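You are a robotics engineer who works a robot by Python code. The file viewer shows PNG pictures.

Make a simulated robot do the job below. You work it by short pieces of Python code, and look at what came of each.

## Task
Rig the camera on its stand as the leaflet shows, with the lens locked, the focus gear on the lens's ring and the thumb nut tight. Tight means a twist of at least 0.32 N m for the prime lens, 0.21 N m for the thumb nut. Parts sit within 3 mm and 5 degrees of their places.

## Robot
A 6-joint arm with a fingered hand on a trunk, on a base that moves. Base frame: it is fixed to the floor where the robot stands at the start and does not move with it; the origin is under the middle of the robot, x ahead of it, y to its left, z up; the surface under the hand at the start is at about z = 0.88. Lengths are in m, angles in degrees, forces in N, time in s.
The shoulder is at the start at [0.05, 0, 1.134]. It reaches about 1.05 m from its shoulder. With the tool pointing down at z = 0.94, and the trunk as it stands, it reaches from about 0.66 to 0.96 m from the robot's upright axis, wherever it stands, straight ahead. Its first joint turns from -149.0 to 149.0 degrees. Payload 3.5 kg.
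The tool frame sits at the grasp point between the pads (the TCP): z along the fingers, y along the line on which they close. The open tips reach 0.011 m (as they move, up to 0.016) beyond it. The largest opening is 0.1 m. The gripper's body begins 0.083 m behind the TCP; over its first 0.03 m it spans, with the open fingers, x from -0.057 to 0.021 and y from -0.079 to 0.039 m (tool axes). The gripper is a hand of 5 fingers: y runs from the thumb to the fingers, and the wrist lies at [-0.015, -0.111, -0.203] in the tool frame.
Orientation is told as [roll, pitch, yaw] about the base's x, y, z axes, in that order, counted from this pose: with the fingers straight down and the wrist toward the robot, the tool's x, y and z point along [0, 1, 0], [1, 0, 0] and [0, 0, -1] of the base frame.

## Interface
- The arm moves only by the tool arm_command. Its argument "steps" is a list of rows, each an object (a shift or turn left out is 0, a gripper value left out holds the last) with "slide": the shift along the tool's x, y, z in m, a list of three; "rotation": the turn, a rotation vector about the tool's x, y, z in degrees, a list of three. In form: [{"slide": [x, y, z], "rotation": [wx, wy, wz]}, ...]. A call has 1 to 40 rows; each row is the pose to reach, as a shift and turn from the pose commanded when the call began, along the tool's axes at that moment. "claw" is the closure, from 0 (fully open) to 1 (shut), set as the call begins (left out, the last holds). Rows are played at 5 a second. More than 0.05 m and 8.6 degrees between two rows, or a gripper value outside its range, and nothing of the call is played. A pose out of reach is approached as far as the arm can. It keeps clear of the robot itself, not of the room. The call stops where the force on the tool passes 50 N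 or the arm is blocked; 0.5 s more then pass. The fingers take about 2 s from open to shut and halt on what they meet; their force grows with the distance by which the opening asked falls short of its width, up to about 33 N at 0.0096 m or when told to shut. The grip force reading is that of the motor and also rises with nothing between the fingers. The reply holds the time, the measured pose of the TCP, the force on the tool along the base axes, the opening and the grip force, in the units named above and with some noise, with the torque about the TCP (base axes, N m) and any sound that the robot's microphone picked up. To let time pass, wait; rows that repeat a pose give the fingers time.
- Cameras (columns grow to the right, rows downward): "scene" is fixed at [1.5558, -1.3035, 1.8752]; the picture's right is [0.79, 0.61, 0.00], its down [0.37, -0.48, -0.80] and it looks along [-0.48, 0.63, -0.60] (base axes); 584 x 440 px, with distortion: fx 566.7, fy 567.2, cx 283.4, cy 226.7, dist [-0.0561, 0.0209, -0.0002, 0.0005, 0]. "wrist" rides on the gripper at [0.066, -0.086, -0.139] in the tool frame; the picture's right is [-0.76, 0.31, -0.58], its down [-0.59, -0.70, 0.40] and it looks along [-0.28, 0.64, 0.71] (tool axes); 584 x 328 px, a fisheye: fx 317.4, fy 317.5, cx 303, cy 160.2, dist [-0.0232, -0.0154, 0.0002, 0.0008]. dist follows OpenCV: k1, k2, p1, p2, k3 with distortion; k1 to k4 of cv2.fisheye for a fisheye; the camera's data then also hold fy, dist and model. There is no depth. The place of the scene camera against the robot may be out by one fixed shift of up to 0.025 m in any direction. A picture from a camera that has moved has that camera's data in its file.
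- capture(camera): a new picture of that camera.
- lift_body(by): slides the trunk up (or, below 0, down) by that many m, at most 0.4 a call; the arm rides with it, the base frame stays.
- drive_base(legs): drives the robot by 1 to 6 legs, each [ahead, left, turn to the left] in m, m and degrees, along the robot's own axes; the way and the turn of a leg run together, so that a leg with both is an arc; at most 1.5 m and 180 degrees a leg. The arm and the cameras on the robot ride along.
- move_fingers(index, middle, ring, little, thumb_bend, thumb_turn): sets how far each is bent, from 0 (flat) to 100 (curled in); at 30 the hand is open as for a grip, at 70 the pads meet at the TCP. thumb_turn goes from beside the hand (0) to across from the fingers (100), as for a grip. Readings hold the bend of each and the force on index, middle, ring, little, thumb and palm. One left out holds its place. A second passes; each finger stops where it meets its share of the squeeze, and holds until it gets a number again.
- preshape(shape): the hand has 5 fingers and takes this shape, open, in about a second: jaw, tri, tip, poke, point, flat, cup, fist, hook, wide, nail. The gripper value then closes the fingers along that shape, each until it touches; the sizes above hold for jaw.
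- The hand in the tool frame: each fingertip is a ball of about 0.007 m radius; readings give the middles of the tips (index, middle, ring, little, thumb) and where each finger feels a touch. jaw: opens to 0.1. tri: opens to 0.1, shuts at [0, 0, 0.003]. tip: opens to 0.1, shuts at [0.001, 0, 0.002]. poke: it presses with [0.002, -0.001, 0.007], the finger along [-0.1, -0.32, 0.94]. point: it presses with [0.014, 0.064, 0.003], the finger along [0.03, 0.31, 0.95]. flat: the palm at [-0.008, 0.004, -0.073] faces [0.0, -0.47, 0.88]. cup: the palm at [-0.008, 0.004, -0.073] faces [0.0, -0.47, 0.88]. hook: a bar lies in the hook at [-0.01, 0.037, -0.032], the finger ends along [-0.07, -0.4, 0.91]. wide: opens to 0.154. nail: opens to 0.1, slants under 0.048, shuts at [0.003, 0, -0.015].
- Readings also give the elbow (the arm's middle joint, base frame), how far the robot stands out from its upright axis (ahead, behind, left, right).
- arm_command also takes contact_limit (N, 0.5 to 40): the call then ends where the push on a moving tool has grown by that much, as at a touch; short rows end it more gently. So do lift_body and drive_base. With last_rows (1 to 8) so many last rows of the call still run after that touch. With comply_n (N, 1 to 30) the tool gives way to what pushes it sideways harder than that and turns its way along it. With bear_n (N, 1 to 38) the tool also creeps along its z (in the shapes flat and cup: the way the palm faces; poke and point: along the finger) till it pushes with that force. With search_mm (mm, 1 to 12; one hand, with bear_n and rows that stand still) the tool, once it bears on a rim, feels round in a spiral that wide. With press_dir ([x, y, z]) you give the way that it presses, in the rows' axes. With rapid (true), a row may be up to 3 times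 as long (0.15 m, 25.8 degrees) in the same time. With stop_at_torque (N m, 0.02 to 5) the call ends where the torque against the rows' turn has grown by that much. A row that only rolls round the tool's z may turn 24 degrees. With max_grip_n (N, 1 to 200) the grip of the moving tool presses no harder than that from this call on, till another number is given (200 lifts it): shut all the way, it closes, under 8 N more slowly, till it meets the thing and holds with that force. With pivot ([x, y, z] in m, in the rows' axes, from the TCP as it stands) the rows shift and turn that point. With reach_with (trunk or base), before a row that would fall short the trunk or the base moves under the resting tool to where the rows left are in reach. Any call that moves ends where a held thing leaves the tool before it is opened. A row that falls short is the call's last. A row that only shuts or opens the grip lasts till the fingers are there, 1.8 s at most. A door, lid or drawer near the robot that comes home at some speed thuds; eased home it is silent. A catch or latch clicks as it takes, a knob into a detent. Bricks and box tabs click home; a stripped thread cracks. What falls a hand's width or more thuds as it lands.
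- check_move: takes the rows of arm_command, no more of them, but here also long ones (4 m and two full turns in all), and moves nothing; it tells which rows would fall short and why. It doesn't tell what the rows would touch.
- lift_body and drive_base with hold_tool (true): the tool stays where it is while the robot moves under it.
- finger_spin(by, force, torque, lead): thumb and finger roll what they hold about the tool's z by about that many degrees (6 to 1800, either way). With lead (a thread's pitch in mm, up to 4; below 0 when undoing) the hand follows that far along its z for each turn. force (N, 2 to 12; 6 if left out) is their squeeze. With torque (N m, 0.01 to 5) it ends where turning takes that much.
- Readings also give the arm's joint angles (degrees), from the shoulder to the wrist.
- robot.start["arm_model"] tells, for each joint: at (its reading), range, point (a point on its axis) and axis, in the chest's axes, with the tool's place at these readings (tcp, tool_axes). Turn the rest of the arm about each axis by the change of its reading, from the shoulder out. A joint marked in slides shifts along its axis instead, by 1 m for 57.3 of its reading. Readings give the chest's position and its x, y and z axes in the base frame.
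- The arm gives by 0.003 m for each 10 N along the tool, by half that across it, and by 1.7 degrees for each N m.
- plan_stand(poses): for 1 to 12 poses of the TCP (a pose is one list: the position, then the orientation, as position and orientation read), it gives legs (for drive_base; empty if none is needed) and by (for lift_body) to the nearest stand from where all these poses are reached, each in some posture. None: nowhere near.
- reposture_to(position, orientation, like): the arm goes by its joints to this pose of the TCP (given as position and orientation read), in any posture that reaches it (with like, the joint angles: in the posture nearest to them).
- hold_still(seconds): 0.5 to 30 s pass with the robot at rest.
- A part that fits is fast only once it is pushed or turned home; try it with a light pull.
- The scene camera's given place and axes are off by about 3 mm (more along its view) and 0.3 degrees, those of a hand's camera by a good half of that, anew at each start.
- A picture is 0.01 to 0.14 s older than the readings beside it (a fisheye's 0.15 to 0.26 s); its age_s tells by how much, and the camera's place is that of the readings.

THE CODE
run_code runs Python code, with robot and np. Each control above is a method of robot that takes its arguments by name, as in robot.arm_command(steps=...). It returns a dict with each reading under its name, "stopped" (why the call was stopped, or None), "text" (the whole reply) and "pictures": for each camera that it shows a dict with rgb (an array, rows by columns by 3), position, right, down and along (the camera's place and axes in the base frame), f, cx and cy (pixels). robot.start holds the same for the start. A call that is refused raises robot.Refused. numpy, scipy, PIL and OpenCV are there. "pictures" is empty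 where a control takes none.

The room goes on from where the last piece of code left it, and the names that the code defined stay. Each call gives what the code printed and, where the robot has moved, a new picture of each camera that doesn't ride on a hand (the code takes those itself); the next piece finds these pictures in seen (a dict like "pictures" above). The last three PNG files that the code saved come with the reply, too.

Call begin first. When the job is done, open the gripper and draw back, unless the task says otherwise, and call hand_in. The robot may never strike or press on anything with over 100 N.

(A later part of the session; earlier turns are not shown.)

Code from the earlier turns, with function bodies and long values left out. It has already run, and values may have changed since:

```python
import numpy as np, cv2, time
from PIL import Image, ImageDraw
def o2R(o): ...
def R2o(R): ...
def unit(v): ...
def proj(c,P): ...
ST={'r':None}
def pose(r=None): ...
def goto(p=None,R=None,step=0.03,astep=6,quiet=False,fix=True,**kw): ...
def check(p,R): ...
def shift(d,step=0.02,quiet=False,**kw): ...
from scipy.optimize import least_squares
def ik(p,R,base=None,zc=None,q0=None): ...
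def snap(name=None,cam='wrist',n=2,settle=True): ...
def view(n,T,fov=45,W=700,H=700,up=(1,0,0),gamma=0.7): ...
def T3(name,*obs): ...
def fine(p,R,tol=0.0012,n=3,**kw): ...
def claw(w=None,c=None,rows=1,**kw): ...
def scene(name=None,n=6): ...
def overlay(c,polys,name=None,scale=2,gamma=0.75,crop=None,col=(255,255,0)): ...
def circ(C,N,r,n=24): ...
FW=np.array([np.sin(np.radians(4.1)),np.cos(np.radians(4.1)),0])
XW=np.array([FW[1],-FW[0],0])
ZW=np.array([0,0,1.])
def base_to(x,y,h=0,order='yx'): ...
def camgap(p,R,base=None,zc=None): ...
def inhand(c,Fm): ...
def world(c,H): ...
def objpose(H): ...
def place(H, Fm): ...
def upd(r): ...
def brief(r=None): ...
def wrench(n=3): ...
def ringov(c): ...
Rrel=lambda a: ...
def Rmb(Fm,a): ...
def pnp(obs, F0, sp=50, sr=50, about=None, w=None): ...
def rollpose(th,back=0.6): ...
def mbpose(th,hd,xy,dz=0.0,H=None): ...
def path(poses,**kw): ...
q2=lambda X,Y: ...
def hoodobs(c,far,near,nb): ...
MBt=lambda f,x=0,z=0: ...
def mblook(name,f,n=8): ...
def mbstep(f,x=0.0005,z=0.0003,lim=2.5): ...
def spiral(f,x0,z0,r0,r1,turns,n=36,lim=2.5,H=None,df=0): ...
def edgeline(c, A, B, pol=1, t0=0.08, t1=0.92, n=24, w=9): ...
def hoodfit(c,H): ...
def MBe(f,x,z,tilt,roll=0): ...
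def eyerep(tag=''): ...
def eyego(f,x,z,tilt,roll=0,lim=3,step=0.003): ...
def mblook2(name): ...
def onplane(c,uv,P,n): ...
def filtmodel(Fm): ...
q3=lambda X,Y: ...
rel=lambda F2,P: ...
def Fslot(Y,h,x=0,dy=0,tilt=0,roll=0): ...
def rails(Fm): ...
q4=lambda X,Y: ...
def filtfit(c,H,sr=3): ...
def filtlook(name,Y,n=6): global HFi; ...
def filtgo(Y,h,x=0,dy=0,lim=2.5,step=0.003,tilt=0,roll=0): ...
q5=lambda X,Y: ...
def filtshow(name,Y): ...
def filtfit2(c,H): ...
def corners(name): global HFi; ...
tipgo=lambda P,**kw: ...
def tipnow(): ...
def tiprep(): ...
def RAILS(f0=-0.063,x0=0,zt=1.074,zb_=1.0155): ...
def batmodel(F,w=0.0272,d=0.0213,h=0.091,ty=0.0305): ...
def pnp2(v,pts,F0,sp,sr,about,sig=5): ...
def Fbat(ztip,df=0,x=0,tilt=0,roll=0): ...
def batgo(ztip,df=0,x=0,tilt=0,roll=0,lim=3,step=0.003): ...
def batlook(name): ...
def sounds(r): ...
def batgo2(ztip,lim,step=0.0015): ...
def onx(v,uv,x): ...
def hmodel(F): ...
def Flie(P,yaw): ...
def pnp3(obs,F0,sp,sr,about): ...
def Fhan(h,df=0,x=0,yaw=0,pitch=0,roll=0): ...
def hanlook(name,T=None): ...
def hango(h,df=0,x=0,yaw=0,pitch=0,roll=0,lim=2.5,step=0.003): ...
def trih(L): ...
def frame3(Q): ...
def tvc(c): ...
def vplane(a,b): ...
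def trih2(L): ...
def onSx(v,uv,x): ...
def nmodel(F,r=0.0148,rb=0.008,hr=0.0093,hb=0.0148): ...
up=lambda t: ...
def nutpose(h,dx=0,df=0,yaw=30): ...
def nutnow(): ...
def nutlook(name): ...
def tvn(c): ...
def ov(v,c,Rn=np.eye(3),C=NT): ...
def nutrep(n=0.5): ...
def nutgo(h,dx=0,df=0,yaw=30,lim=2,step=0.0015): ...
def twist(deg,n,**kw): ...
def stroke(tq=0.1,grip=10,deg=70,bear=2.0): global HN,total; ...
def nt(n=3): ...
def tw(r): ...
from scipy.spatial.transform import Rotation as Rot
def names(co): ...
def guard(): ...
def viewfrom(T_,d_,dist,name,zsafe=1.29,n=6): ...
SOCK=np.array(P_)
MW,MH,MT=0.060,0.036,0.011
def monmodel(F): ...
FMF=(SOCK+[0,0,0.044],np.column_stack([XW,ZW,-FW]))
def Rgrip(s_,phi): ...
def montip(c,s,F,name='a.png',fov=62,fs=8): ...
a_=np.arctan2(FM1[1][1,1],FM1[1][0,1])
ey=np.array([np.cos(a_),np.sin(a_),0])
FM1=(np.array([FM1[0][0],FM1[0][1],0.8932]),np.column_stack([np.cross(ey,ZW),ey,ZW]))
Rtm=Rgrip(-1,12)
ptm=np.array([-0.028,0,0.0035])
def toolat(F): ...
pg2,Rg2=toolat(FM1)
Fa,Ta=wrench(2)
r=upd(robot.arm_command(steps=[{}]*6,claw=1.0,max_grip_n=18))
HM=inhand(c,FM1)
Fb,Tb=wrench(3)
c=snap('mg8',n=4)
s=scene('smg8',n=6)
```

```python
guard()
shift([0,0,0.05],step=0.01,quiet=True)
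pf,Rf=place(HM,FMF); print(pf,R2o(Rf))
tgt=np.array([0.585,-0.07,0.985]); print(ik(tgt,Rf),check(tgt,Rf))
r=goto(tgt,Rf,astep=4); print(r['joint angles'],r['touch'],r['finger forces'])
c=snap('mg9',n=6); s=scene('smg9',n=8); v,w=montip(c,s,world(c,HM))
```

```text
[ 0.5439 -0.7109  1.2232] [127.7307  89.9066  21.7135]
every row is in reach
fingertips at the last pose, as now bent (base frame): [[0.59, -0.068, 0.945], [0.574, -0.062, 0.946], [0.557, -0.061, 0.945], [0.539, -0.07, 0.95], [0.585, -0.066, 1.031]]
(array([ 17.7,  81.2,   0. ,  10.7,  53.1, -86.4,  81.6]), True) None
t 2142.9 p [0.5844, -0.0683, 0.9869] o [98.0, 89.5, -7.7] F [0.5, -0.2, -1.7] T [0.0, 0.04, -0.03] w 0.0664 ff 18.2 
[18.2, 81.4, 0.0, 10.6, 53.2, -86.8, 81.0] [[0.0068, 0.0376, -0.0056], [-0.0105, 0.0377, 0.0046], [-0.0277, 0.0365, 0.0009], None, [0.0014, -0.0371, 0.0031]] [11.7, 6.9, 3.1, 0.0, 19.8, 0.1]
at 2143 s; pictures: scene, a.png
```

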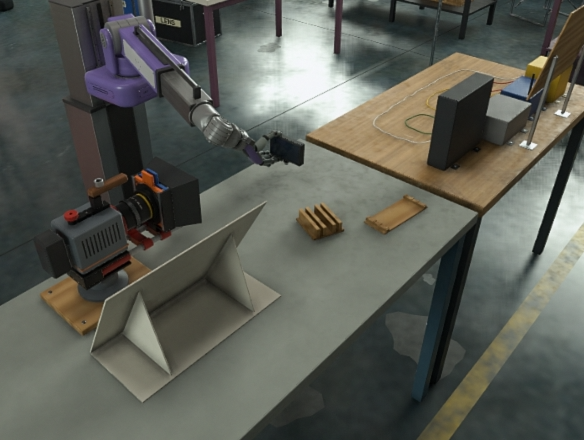

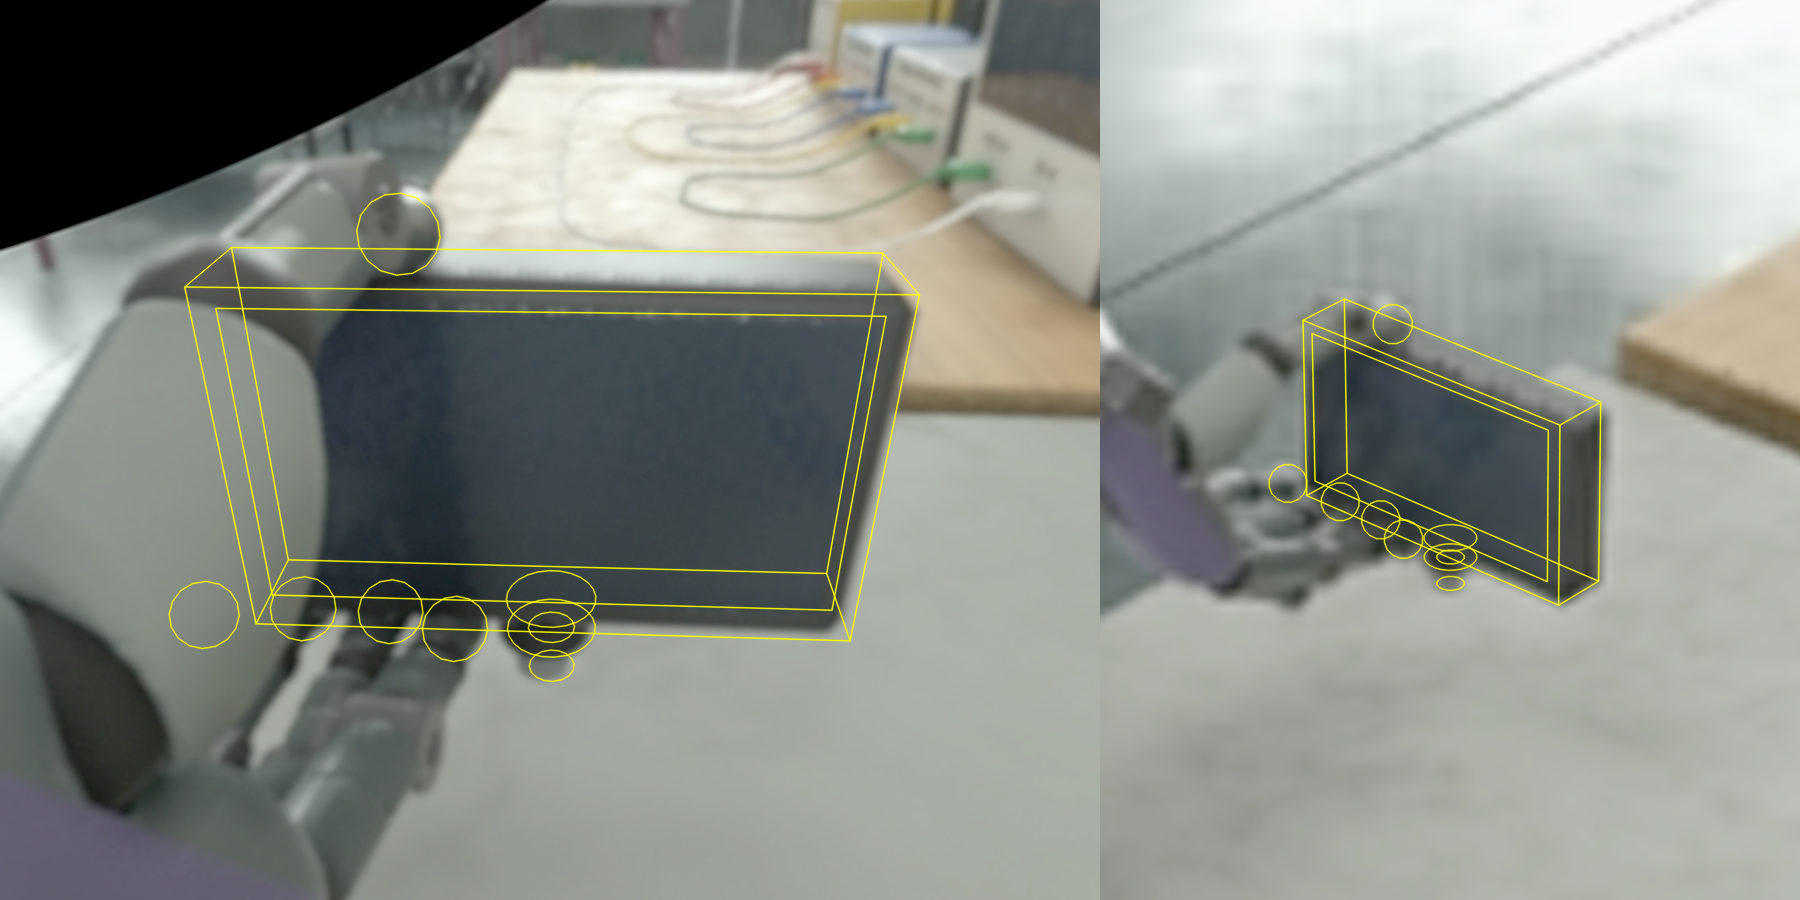

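```python
guard()
goto(np.array([0.585,-0.05,1.32]),Rf,step=0.025); print(ST['r']['joint angles'],ST['r']['touch'])
base_to(-0.2,-0.86,order='yx'); brief(); print(ST['r']['joint angles'],ST['r']['touch'])
pf,Rf=place(HM,FMF); print(ik(pf,Rf),camgap(pf,Rf))
goto(pf+[0,0,0.09],Rf,step=0.02,quiet=True); goto(pf+[0,0,0.04],Rf,step=0.01,contact_limit=3)
def monlook(name,F=None):
    c=snap(name,n=8); s=scene('s'+name,n=10); F=F or world(c,HM)
    v=view(c,F[0]-[0,0,0.012],fov=50,W=1500,H=1200,up=(0,0,1),gamma=0.5); w=view(s,F[0]-[0,0,0.02],fov=7.5,W=880,H=880,up=(0,0,1),gamma=0.5)
    M=monmodel(F)+[circ(SOCK,ZW,0.0105,32),circ(SOCK,ZW,0.0055,24)]
    Image.fromarray(v['rgb']).save('a.png'); Image.fromarray(overlay(v,M,scale=1,gamma=1)).save('b.png')
    Image.fromarray(np.hstack([w['rgb'],overlay(w,M,scale=1,gamma=1)])).save('c.png'); return c,s,v,w
c,s,v,w=monlook('mi0')
```

```text
t 2147.4 p [0.5822, -0.0525, 1.3191] o [149.7, 89.8, 43.4] F [-0.5, -0.3, -1.5] T [0.01, 0.02, -0.01] w 0.0663 ff 17.8 
[16.9, 109.8, 0.0, 12.1, 55.0, -102.4, 105.4] [[0.007, 0.0383, -0.005], [-0.0105, 0.0364, 0.0037], [-0.0279, 0.0359, 0.0011], None, [0.0017, -0.0381, 0.0029]]
t 2152.5 p [0.5439, -0.8599, 1.3194] o [145.0, 89.9, 38.5] F [0.2, 0.2, -2.2] T [-0.01, 0.07, -0.01] w 0.0664 ff 17.6 
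base [-0.1987, -0.8536, -0.4]
t 2152.5 p [0.5439, -0.8599, 1.3194] o [145.0, 89.9, 38.5] F [0.2, 0.2, -2.2] T [-0.01, 0.07, -0.01] w 0.0664 ff 17.6 
[16.9, 109.8, 0.0, 12.1, 55.0, -102.4, 105.4] [[0.0063, 0.0378, -0.0051], [-0.0113, 0.0381, 0.0039], [-0.0277, 0.0374, 0.0015], None, [0.0007, -0.0374, 0.0033]]
(array([  3.8, 102.3,   0. ,   9.1,  51.4, -88.2, 106.9]), True) 143.4
t 2157.6 p [0.5445, -0.7118, 1.2617] o [-87.6, 89.9, 166.4] F [0.4, -0.2, -1.4] T [-0.02, 0.04, 0.0] w 0.0664 ff 18.8
at 2158 s; pictures: scene, a.png, b.png, c.png
```

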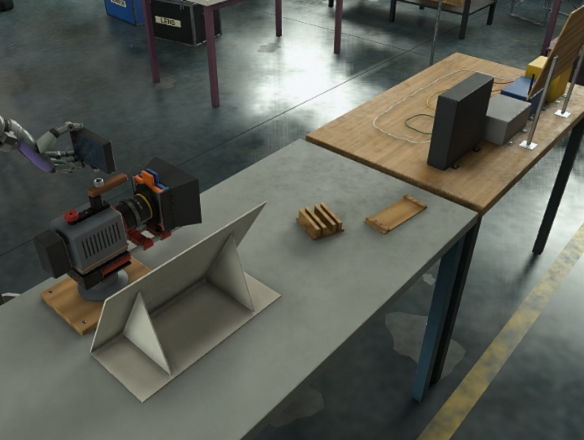

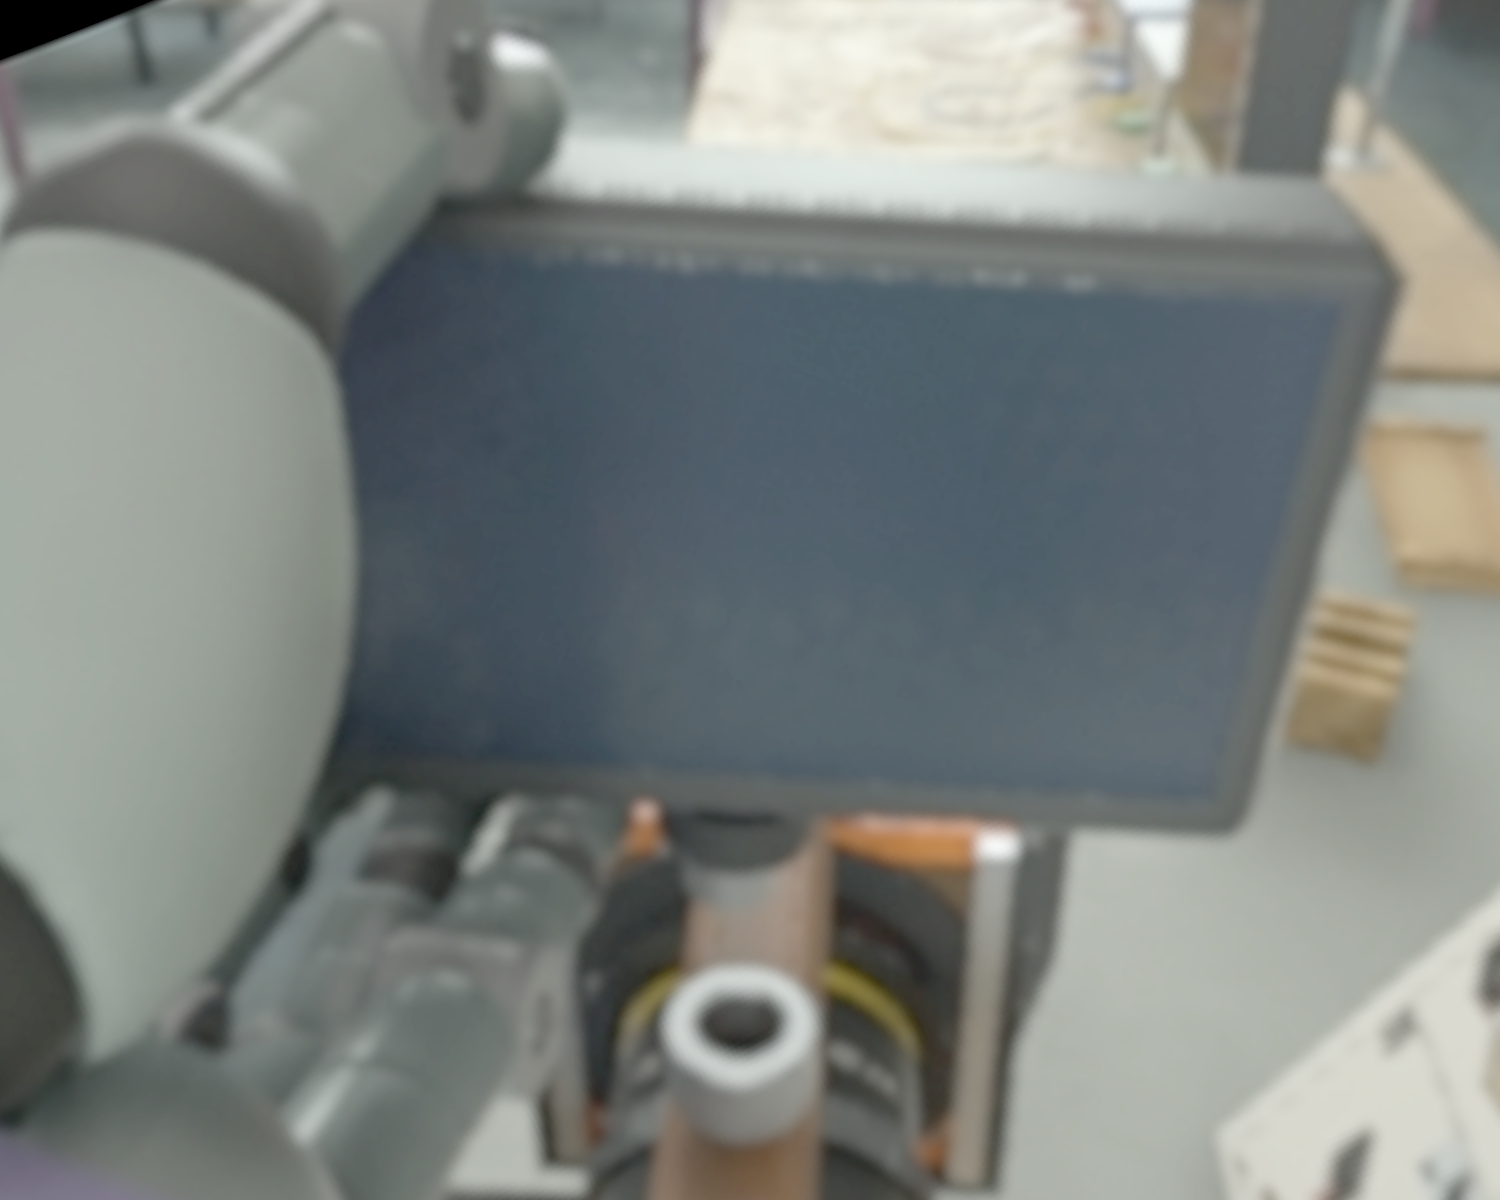

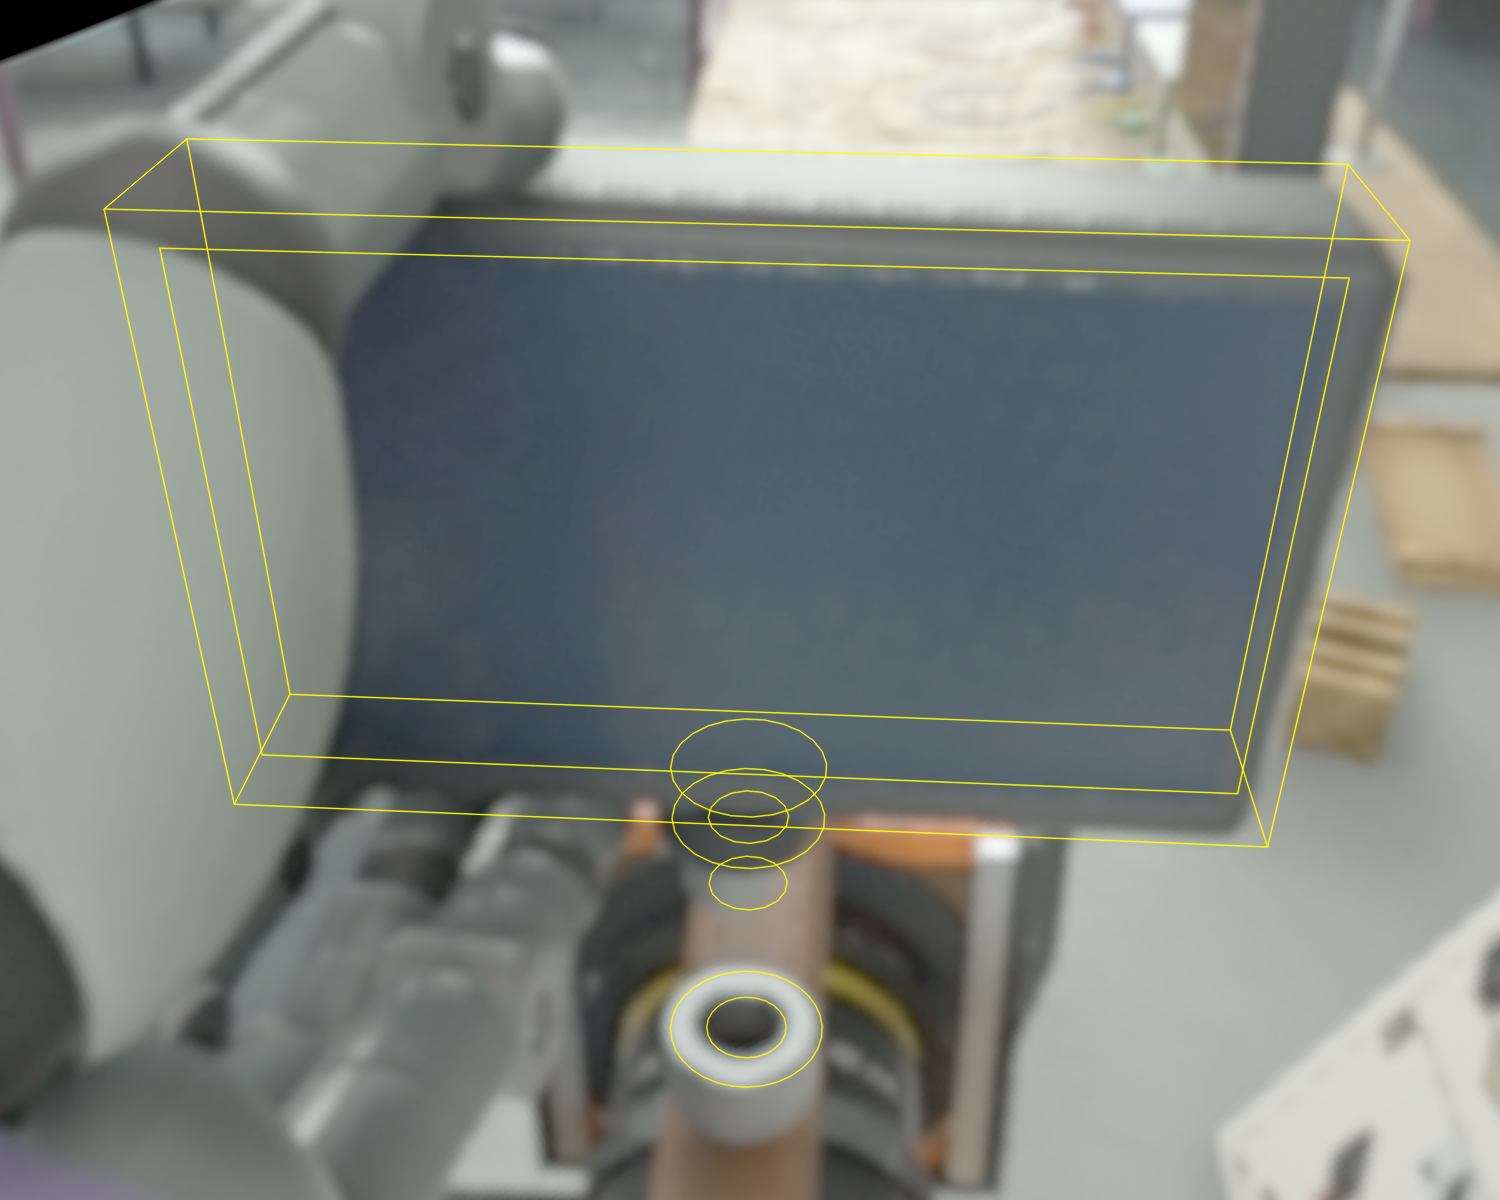

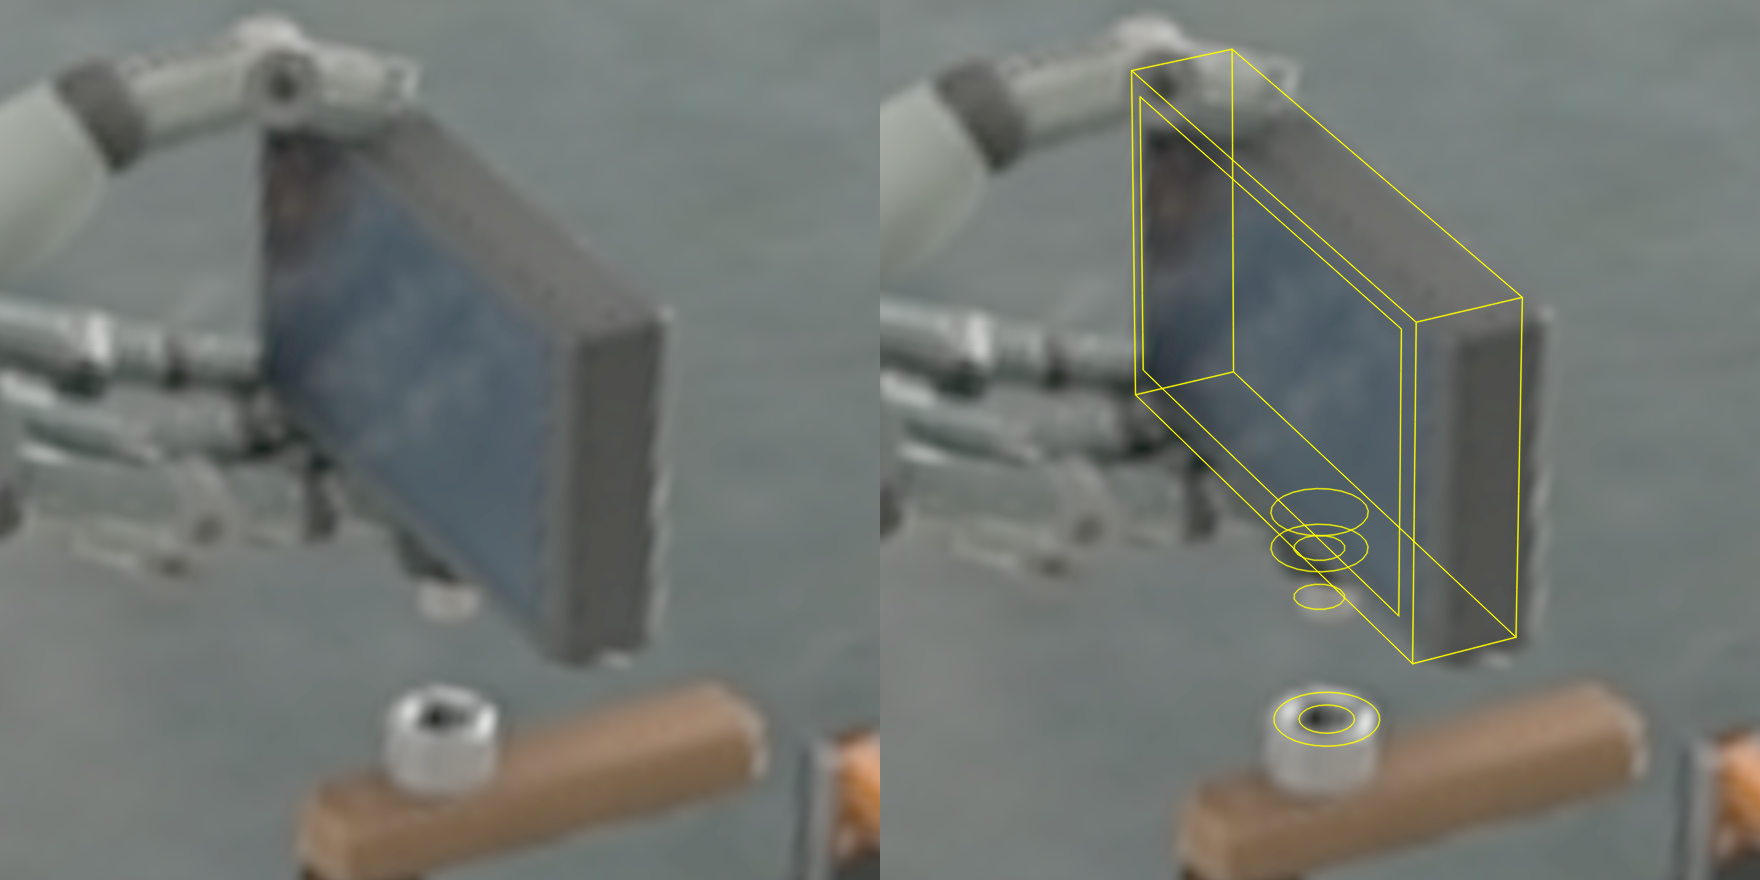

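```python
def fitpose(obs,Fs,sp=0.004,sr=3.0):
    def mk(x): return (Fs[0]+x[:3],Rot.from_rotvec(x[3:]).as_matrix()@Fs[1])
    def res(x):
        F=mk(x); out=[]
        for vw,uv,P,sg in obs:
            P=np.array(P,float); uv=np.array(uv,float)
            if P.ndim==1: out+=list((np.ravel(proj(vw,F[0]+F[1]@P))-uv)/sg)
            else:
                a,b=[np.ravel(proj(vw,F[0]+F[1]@q)) for q in P]; n=unit(np.array([-(b-a)[1],(b-a)[0]])); out.append((uv-a)@n/sg)
        return np.array(out+list(x[:3]/sp)+list(x[3:]/np.radians(sr)))
    so=least_squares(res,np.zeros(6),x_scale=[1e-3]*3+[1e-2]*3); print('res',so.fun.round(1)); return mk(so.x)
def monrep(F):
    tip=F[0]+F[1]@np.array([0,-0.055,0])-SOCK; rvv=np.degrees(Rot.from_matrix(F[1]@FMF[1].T).as_rotvec())
    print('tip vs socket top (f,x,z) mm',np.round([tip@FW*1e3,tip@XW*1e3,tip[2]*1e3],1),'rot about (f,x,z)',np.round([rvv@FW,rvv@XW,rvv[2]],1)); return tip
zs=MT+0.0005; dw=np.array([5,5]); ds=np.array([4,2])
A=lambda uv:np.array(uv)+dw; B=lambda uv:np.array(uv)+ds
obs=[(v,A((1340,303)),(0.0552,0.0325,zs),4),(v,A((1214,797)),(0.0552,-0.028,zs),4),
 (v,A((450,245)),((-0.0552,0.0325,zs),(0.0552,0.0325,zs)),4),(v,A((400,757)),((-0.0552,-0.028,zs),(0.0552,-0.028,zs)),4),
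 (v,A((739,820)),(0,-0.044,0),4),(v,A((735,881)),(0,-0.055,0),4),
 (w,B((449,605)),(0,-0.055,0),4),
 (w,B((263,250)),((-0.059,-0.03,0.010),(-0.059,0.03,0.010)),4),
 (w,B((664,340)),((0.059,-0.03,-0.010),(0.059,0.03,-0.010)),4),(w,B((647,630)),((0.059,-0.03,-0.010),(0.059,0.03,-0.010)),4),
 (w,B((440,118)),((-0.06,0.035,-0.010),(0.06,0.035,-0.010)),5),(w,B((650,300)),((-0.06,0.035,-0.010),(0.06,0.035,-0.010)),5),
 (w,B((340,470)),((-0.06,-0.035,0.010),(0.06,-0.035,0.010)),5),(w,B((530,645)),((-0.06,-0.035,0.010),(0.06,-0.035,0.010)),5)]
monrep(world(c,HM)); Fn_=fitpose(obs,world(c,HM)); monrep(Fn_); HM=inhand(c,Fn_)
Image.fromarray(overlay(v,monmodel(Fn_),scale=1,gamma=1)).save('a.png'); Image.fromarray(overlay(w,monmodel(Fn_),scale=1,gamma=1)).save('b.png')
```

```text
tip vs socket top (f,x,z) mm [-1.8  0.4 28.5] rot about (f,x,z) [ 0.2 -0.   0. ]
res [ 0.3 -0.9  0.6 -0.4 -1.7  0.9 -0.5 -0.9 -0.5  0.3 -1.6 -0.6 -1.1 -0.9  0.2 -1.2 -1.3  0.7 -0.6  0.3  1.  -0.8 -0.5  0.8  0.7]
tip vs socket top (f,x,z) mm [ 0.6 -1.  25.3] rot about (f,x,z) [ 2.7 -1.7  2. ]
at 2158 s; pictures: a.png, b.png
```

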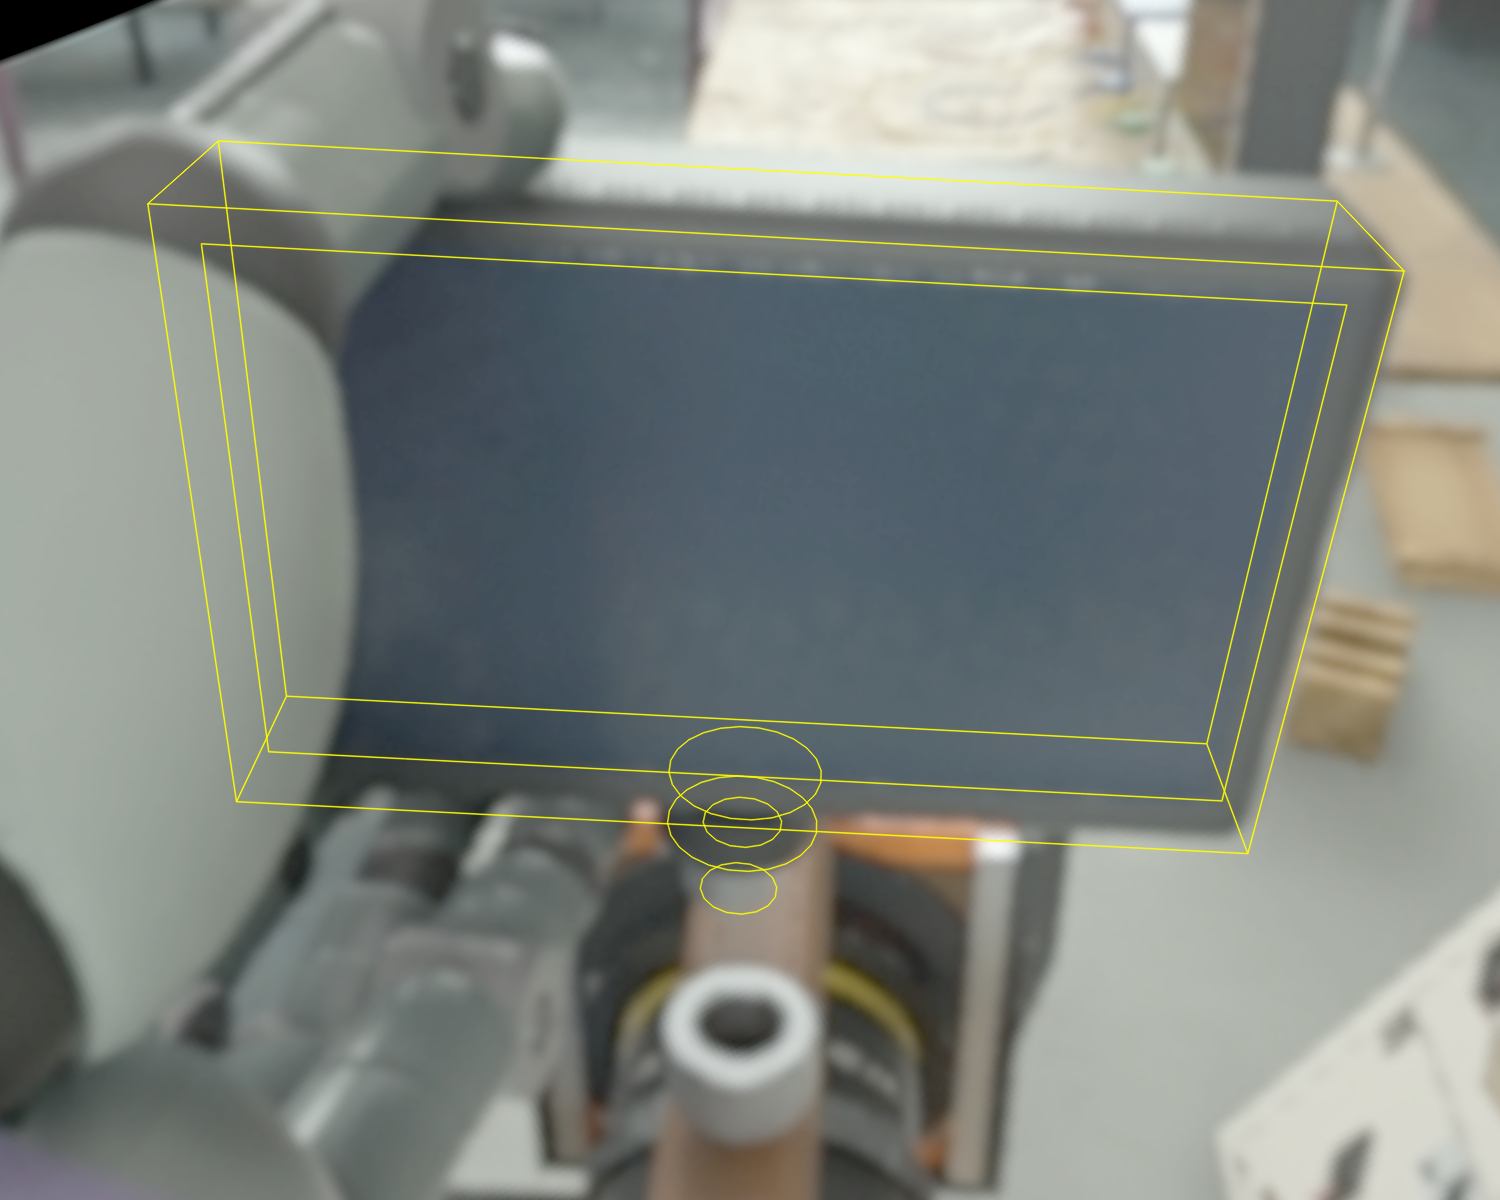

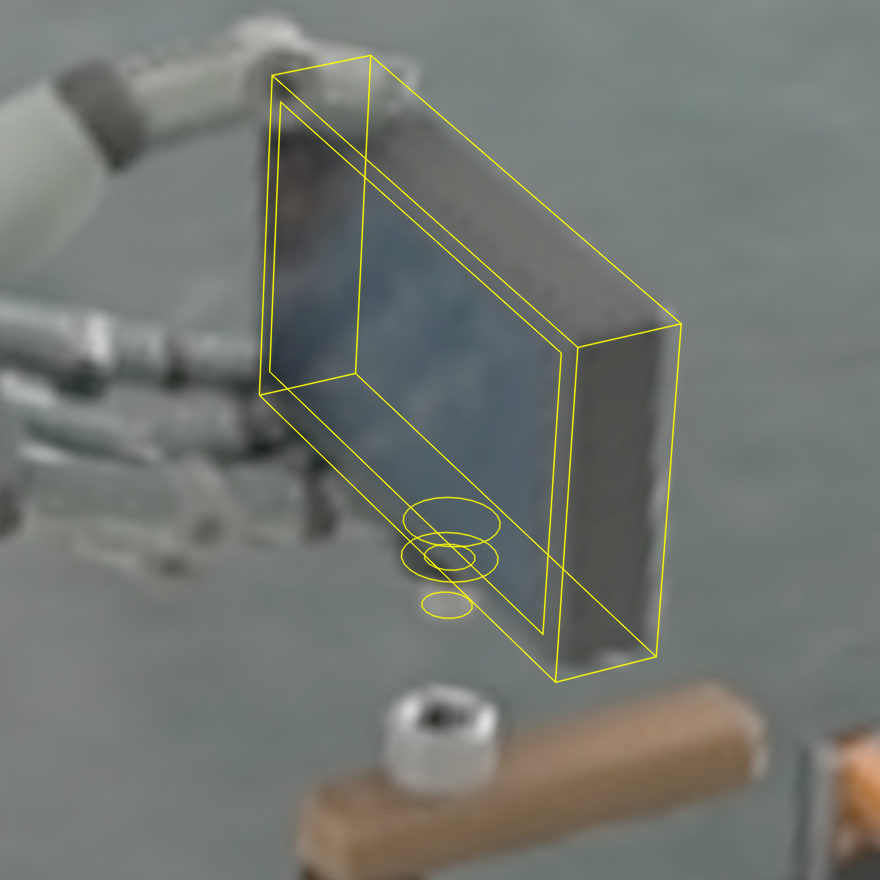

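```python
guard()
tipw=Fn_[0]+Fn_[1]@np.array([0,-0.055,0]); Rc=Rot.from_rotvec(np.radians(2.3*FW-1.2*XW+2.0*ZW)).as_matrix()@FMF[1]
HM=inhand(c,(tipw-Rc@np.array([0,-0.055,0]),Rc))
def monpose(h,df=0,dx=0,rot=(0,0,0)):
    Rr=Rot.from_rotvec(np.radians(rot[0]*FW+rot[1]*XW+rot[2]*ZW)).as_matrix()@FMF[1]
    return place(HM,(SOCK+df*FW+dx*XW+h*ZW-Rr@np.array([0,-0.055,0]),Rr))
pp,RR=monpose(0.012); goto(pp,RR,step=0.004,astep=2,contact_limit=3,quiet=True)
pp,RR=monpose(0.005); fine(pp,RR,tol=0.0008,contact_limit=3); monrep(objpose(HM))
c,s,v,w=monlook('mi1')
```

```text
t 2161.4 p [0.5432, -0.7142, 1.2418] o [127.6, 87.5, 19.9] F [0.0, 0.1, -3.0] T [-0.04, 0.05, -0.02] w 0.0653 ff 17.8 
tip vs socket top (f,x,z) mm [-0.7  0.5  5.5] rot about (f,x,z) [-0.1 -0.2  0.3]
at 2162 s; pictures: scene, a.png, b.png, c.png
```

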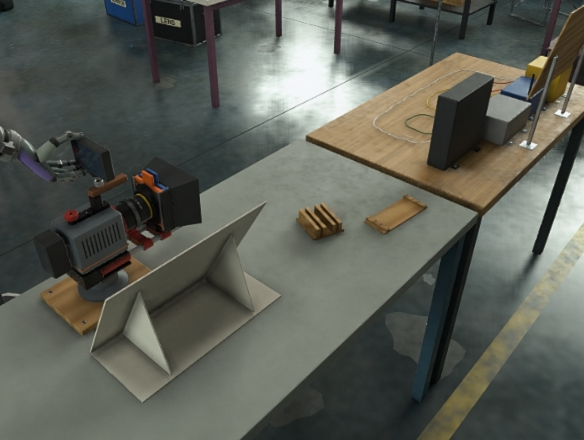

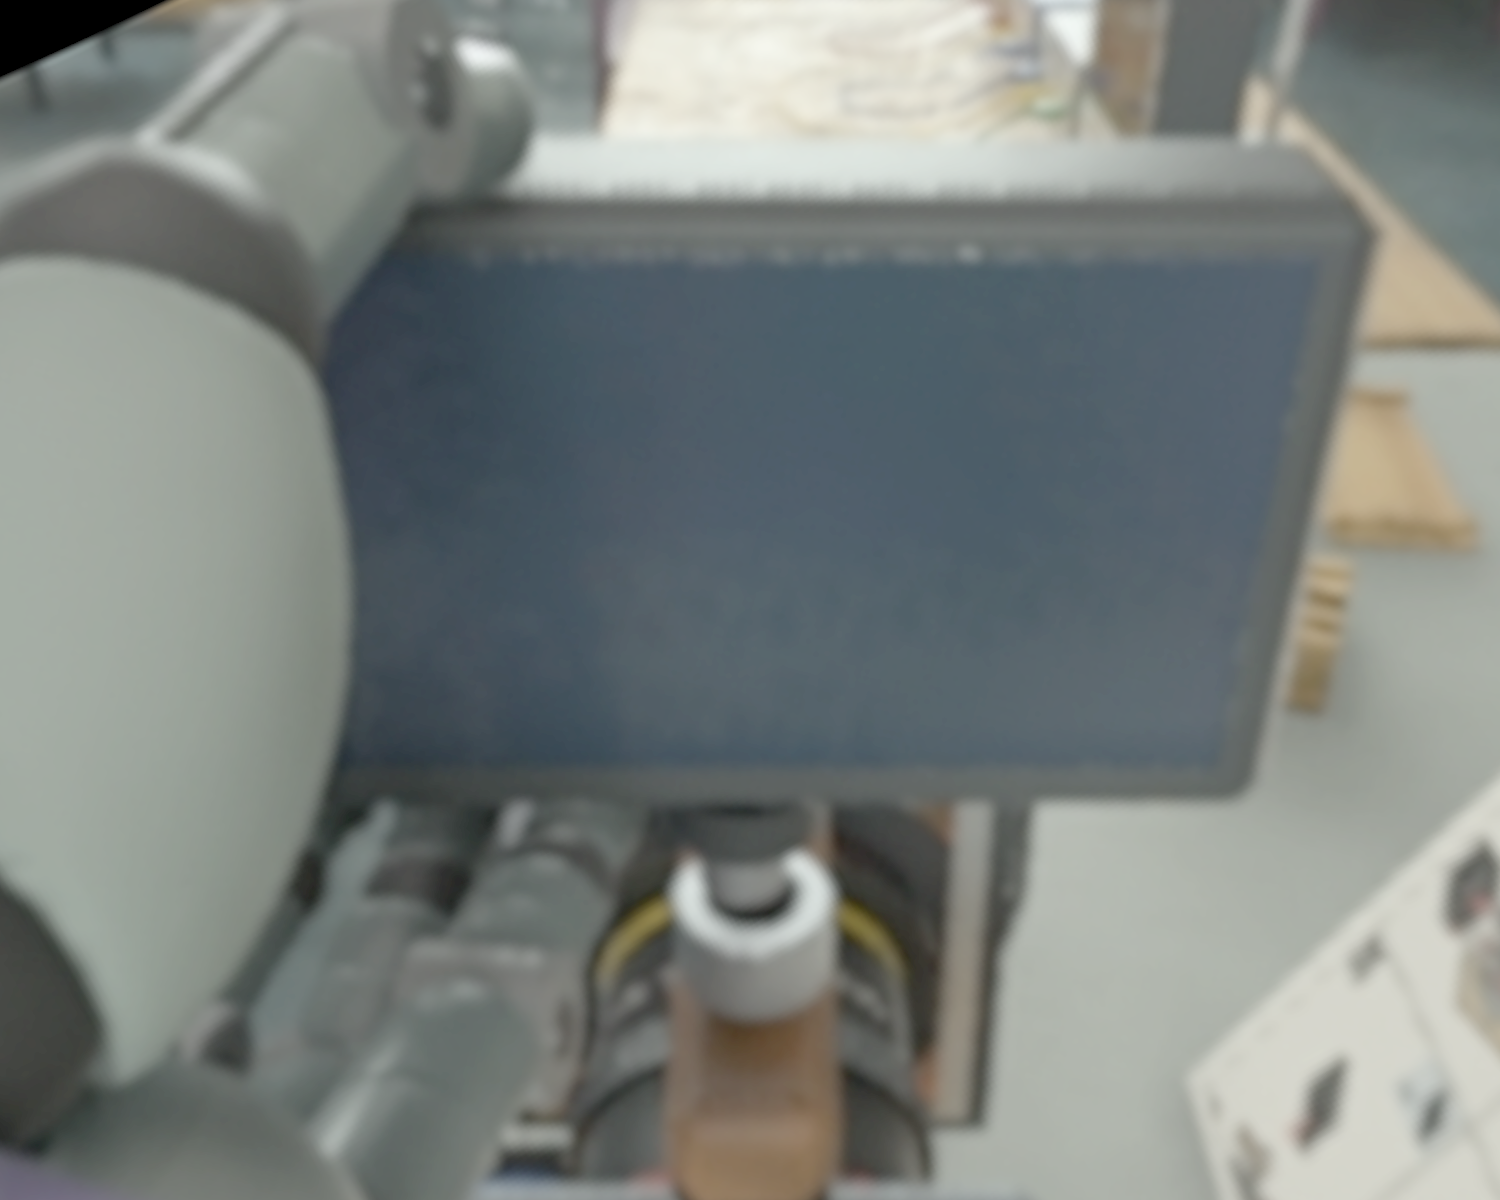

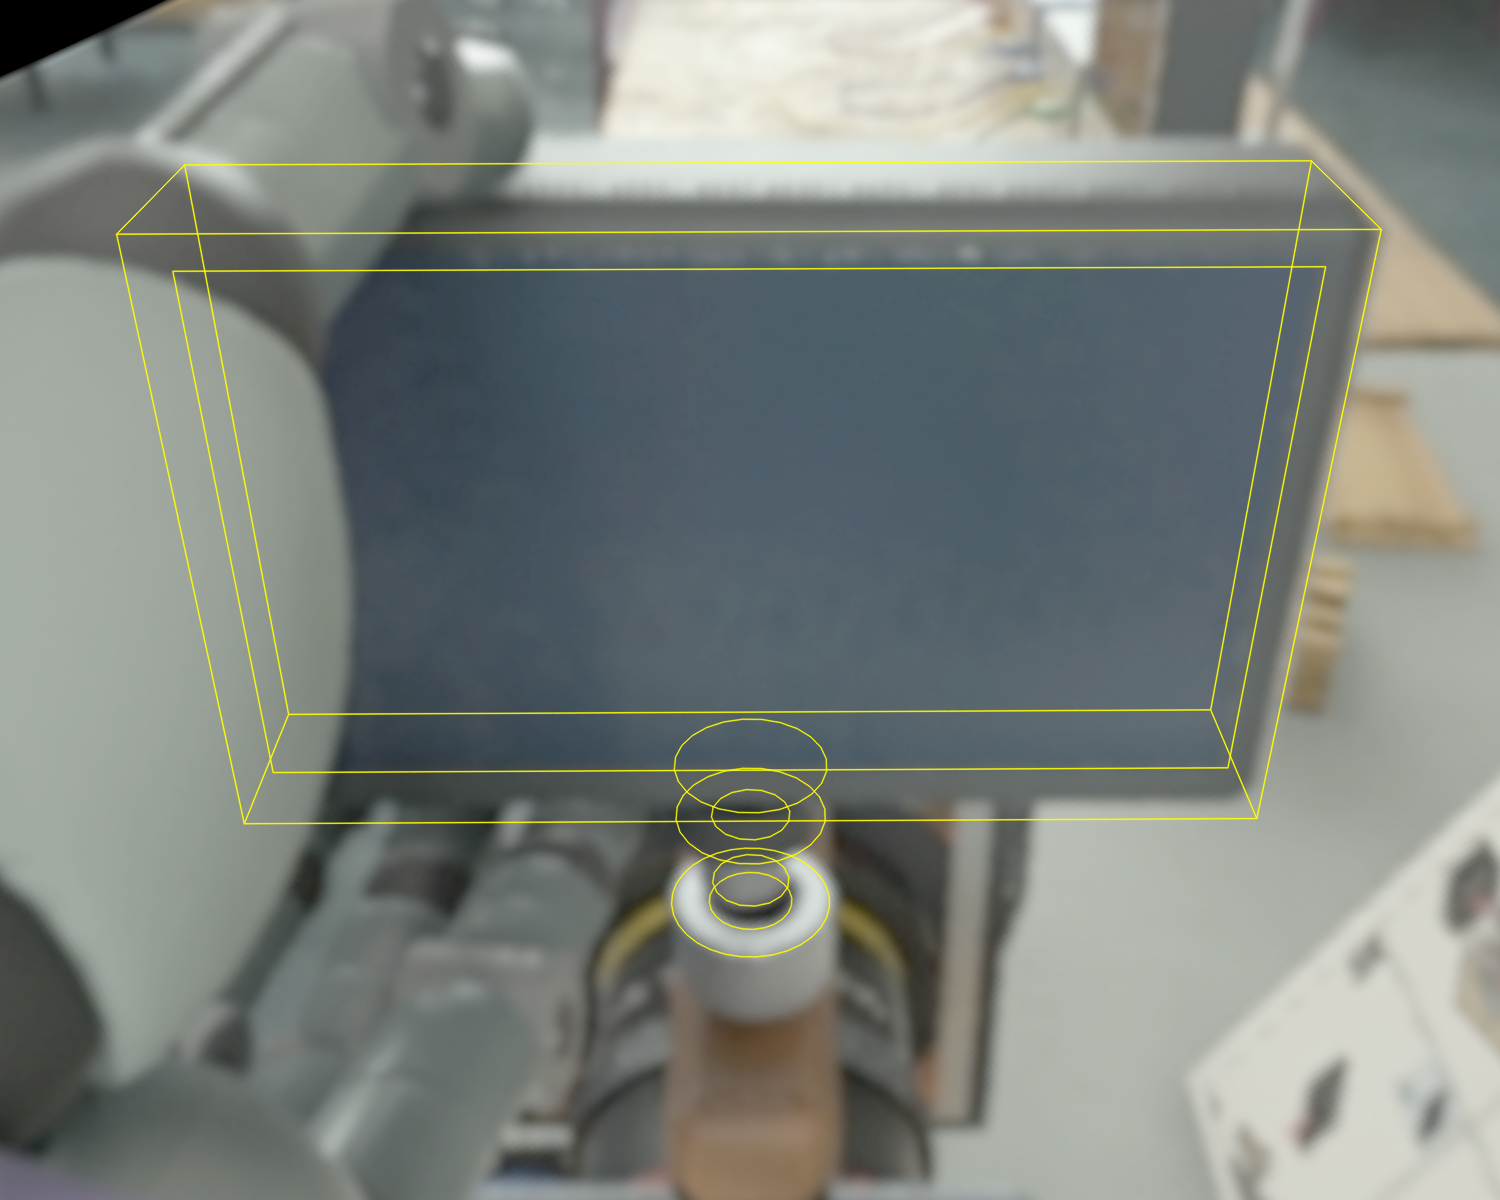

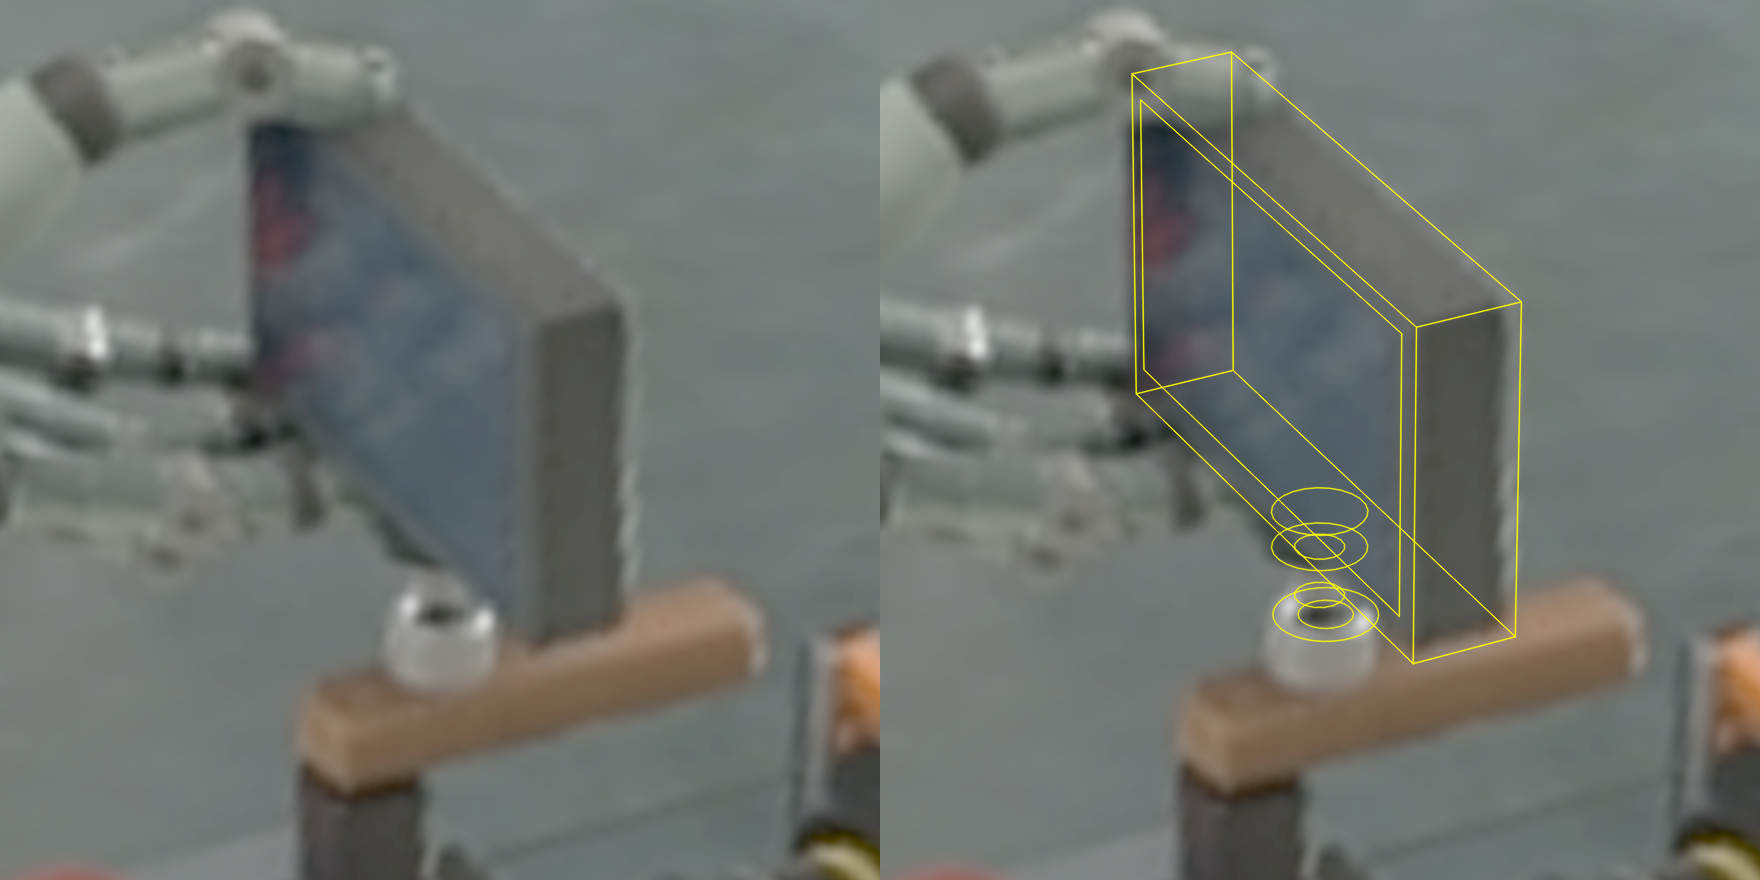

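```python
Pt=T3('tip',(v,(747,880)),(w,(433,588))); Ps=T3('sock',(v,(753,893)),(w,(440,612))); dd=np.array(Pt)-np.array(Ps); print(np.round([dd@FW*1e3,dd@XW*1e3,dd[2]*1e3],1))
Fz,Tz_=wrench(4); print(Fz,Tz_)
def mrep(n=1):
    Fm,Tm=wrench(n); Fm=Fm-Fz; print('F(f,x,z)',np.round([Fm@FW,Fm@XW,Fm[2]],1),end=' '); return monrep(objpose(HM)),Fm
for h in (0.003,0.001,-0.001,-0.003):
    pp,RR=monpose(h,0.0012,0.0007); r=goto(pp,RR,step=0.001,astep=1,contact_limit=2.5,quiet=True); t_,F_=mrep()
    if r['stopped'] or F_[2]>2: print('stop',r['stopped']); break
```

```text
tip [ 0.5704 -0.7114  1.1862] [[-0.3, -1.8], [-0.6, 1.0]]
sock [ 0.5714 -0.7099  1.1815] [[0.6, 4.1], [1.4, -2.3]]
[-1.6 -0.9  4.7]
[-0.0425  0.07   -1.9725] [-0.015   0.0625 -0.0025]
F(f,x,z) [-0.1  0.2  0.1] tip vs socket top (f,x,z) mm [ 2.5 -0.4  3. ] rot about (f,x,z) [-0.1 -0.  -0.3]
F(f,x,z) [-0.1  0.1 -0.1] tip vs socket top (f,x,z) mm [ 0.5 -0.5  0.5] rot about (f,x,z) [ 0.  -0.1  0.4]
F(f,x,z) [-1.6 -0.8  2.1] tip vs socket top (f,x,z) mm [ 1.   0.4 -1. ] rot about (f,x,z) [ 0.  -0.1  0.1]
stop stopped in row 3: the force on the tool changed by as much as was asked; the commanded pose now lies on the row's line, as far along as the tool got
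at 2169 s; pictures: scene
```

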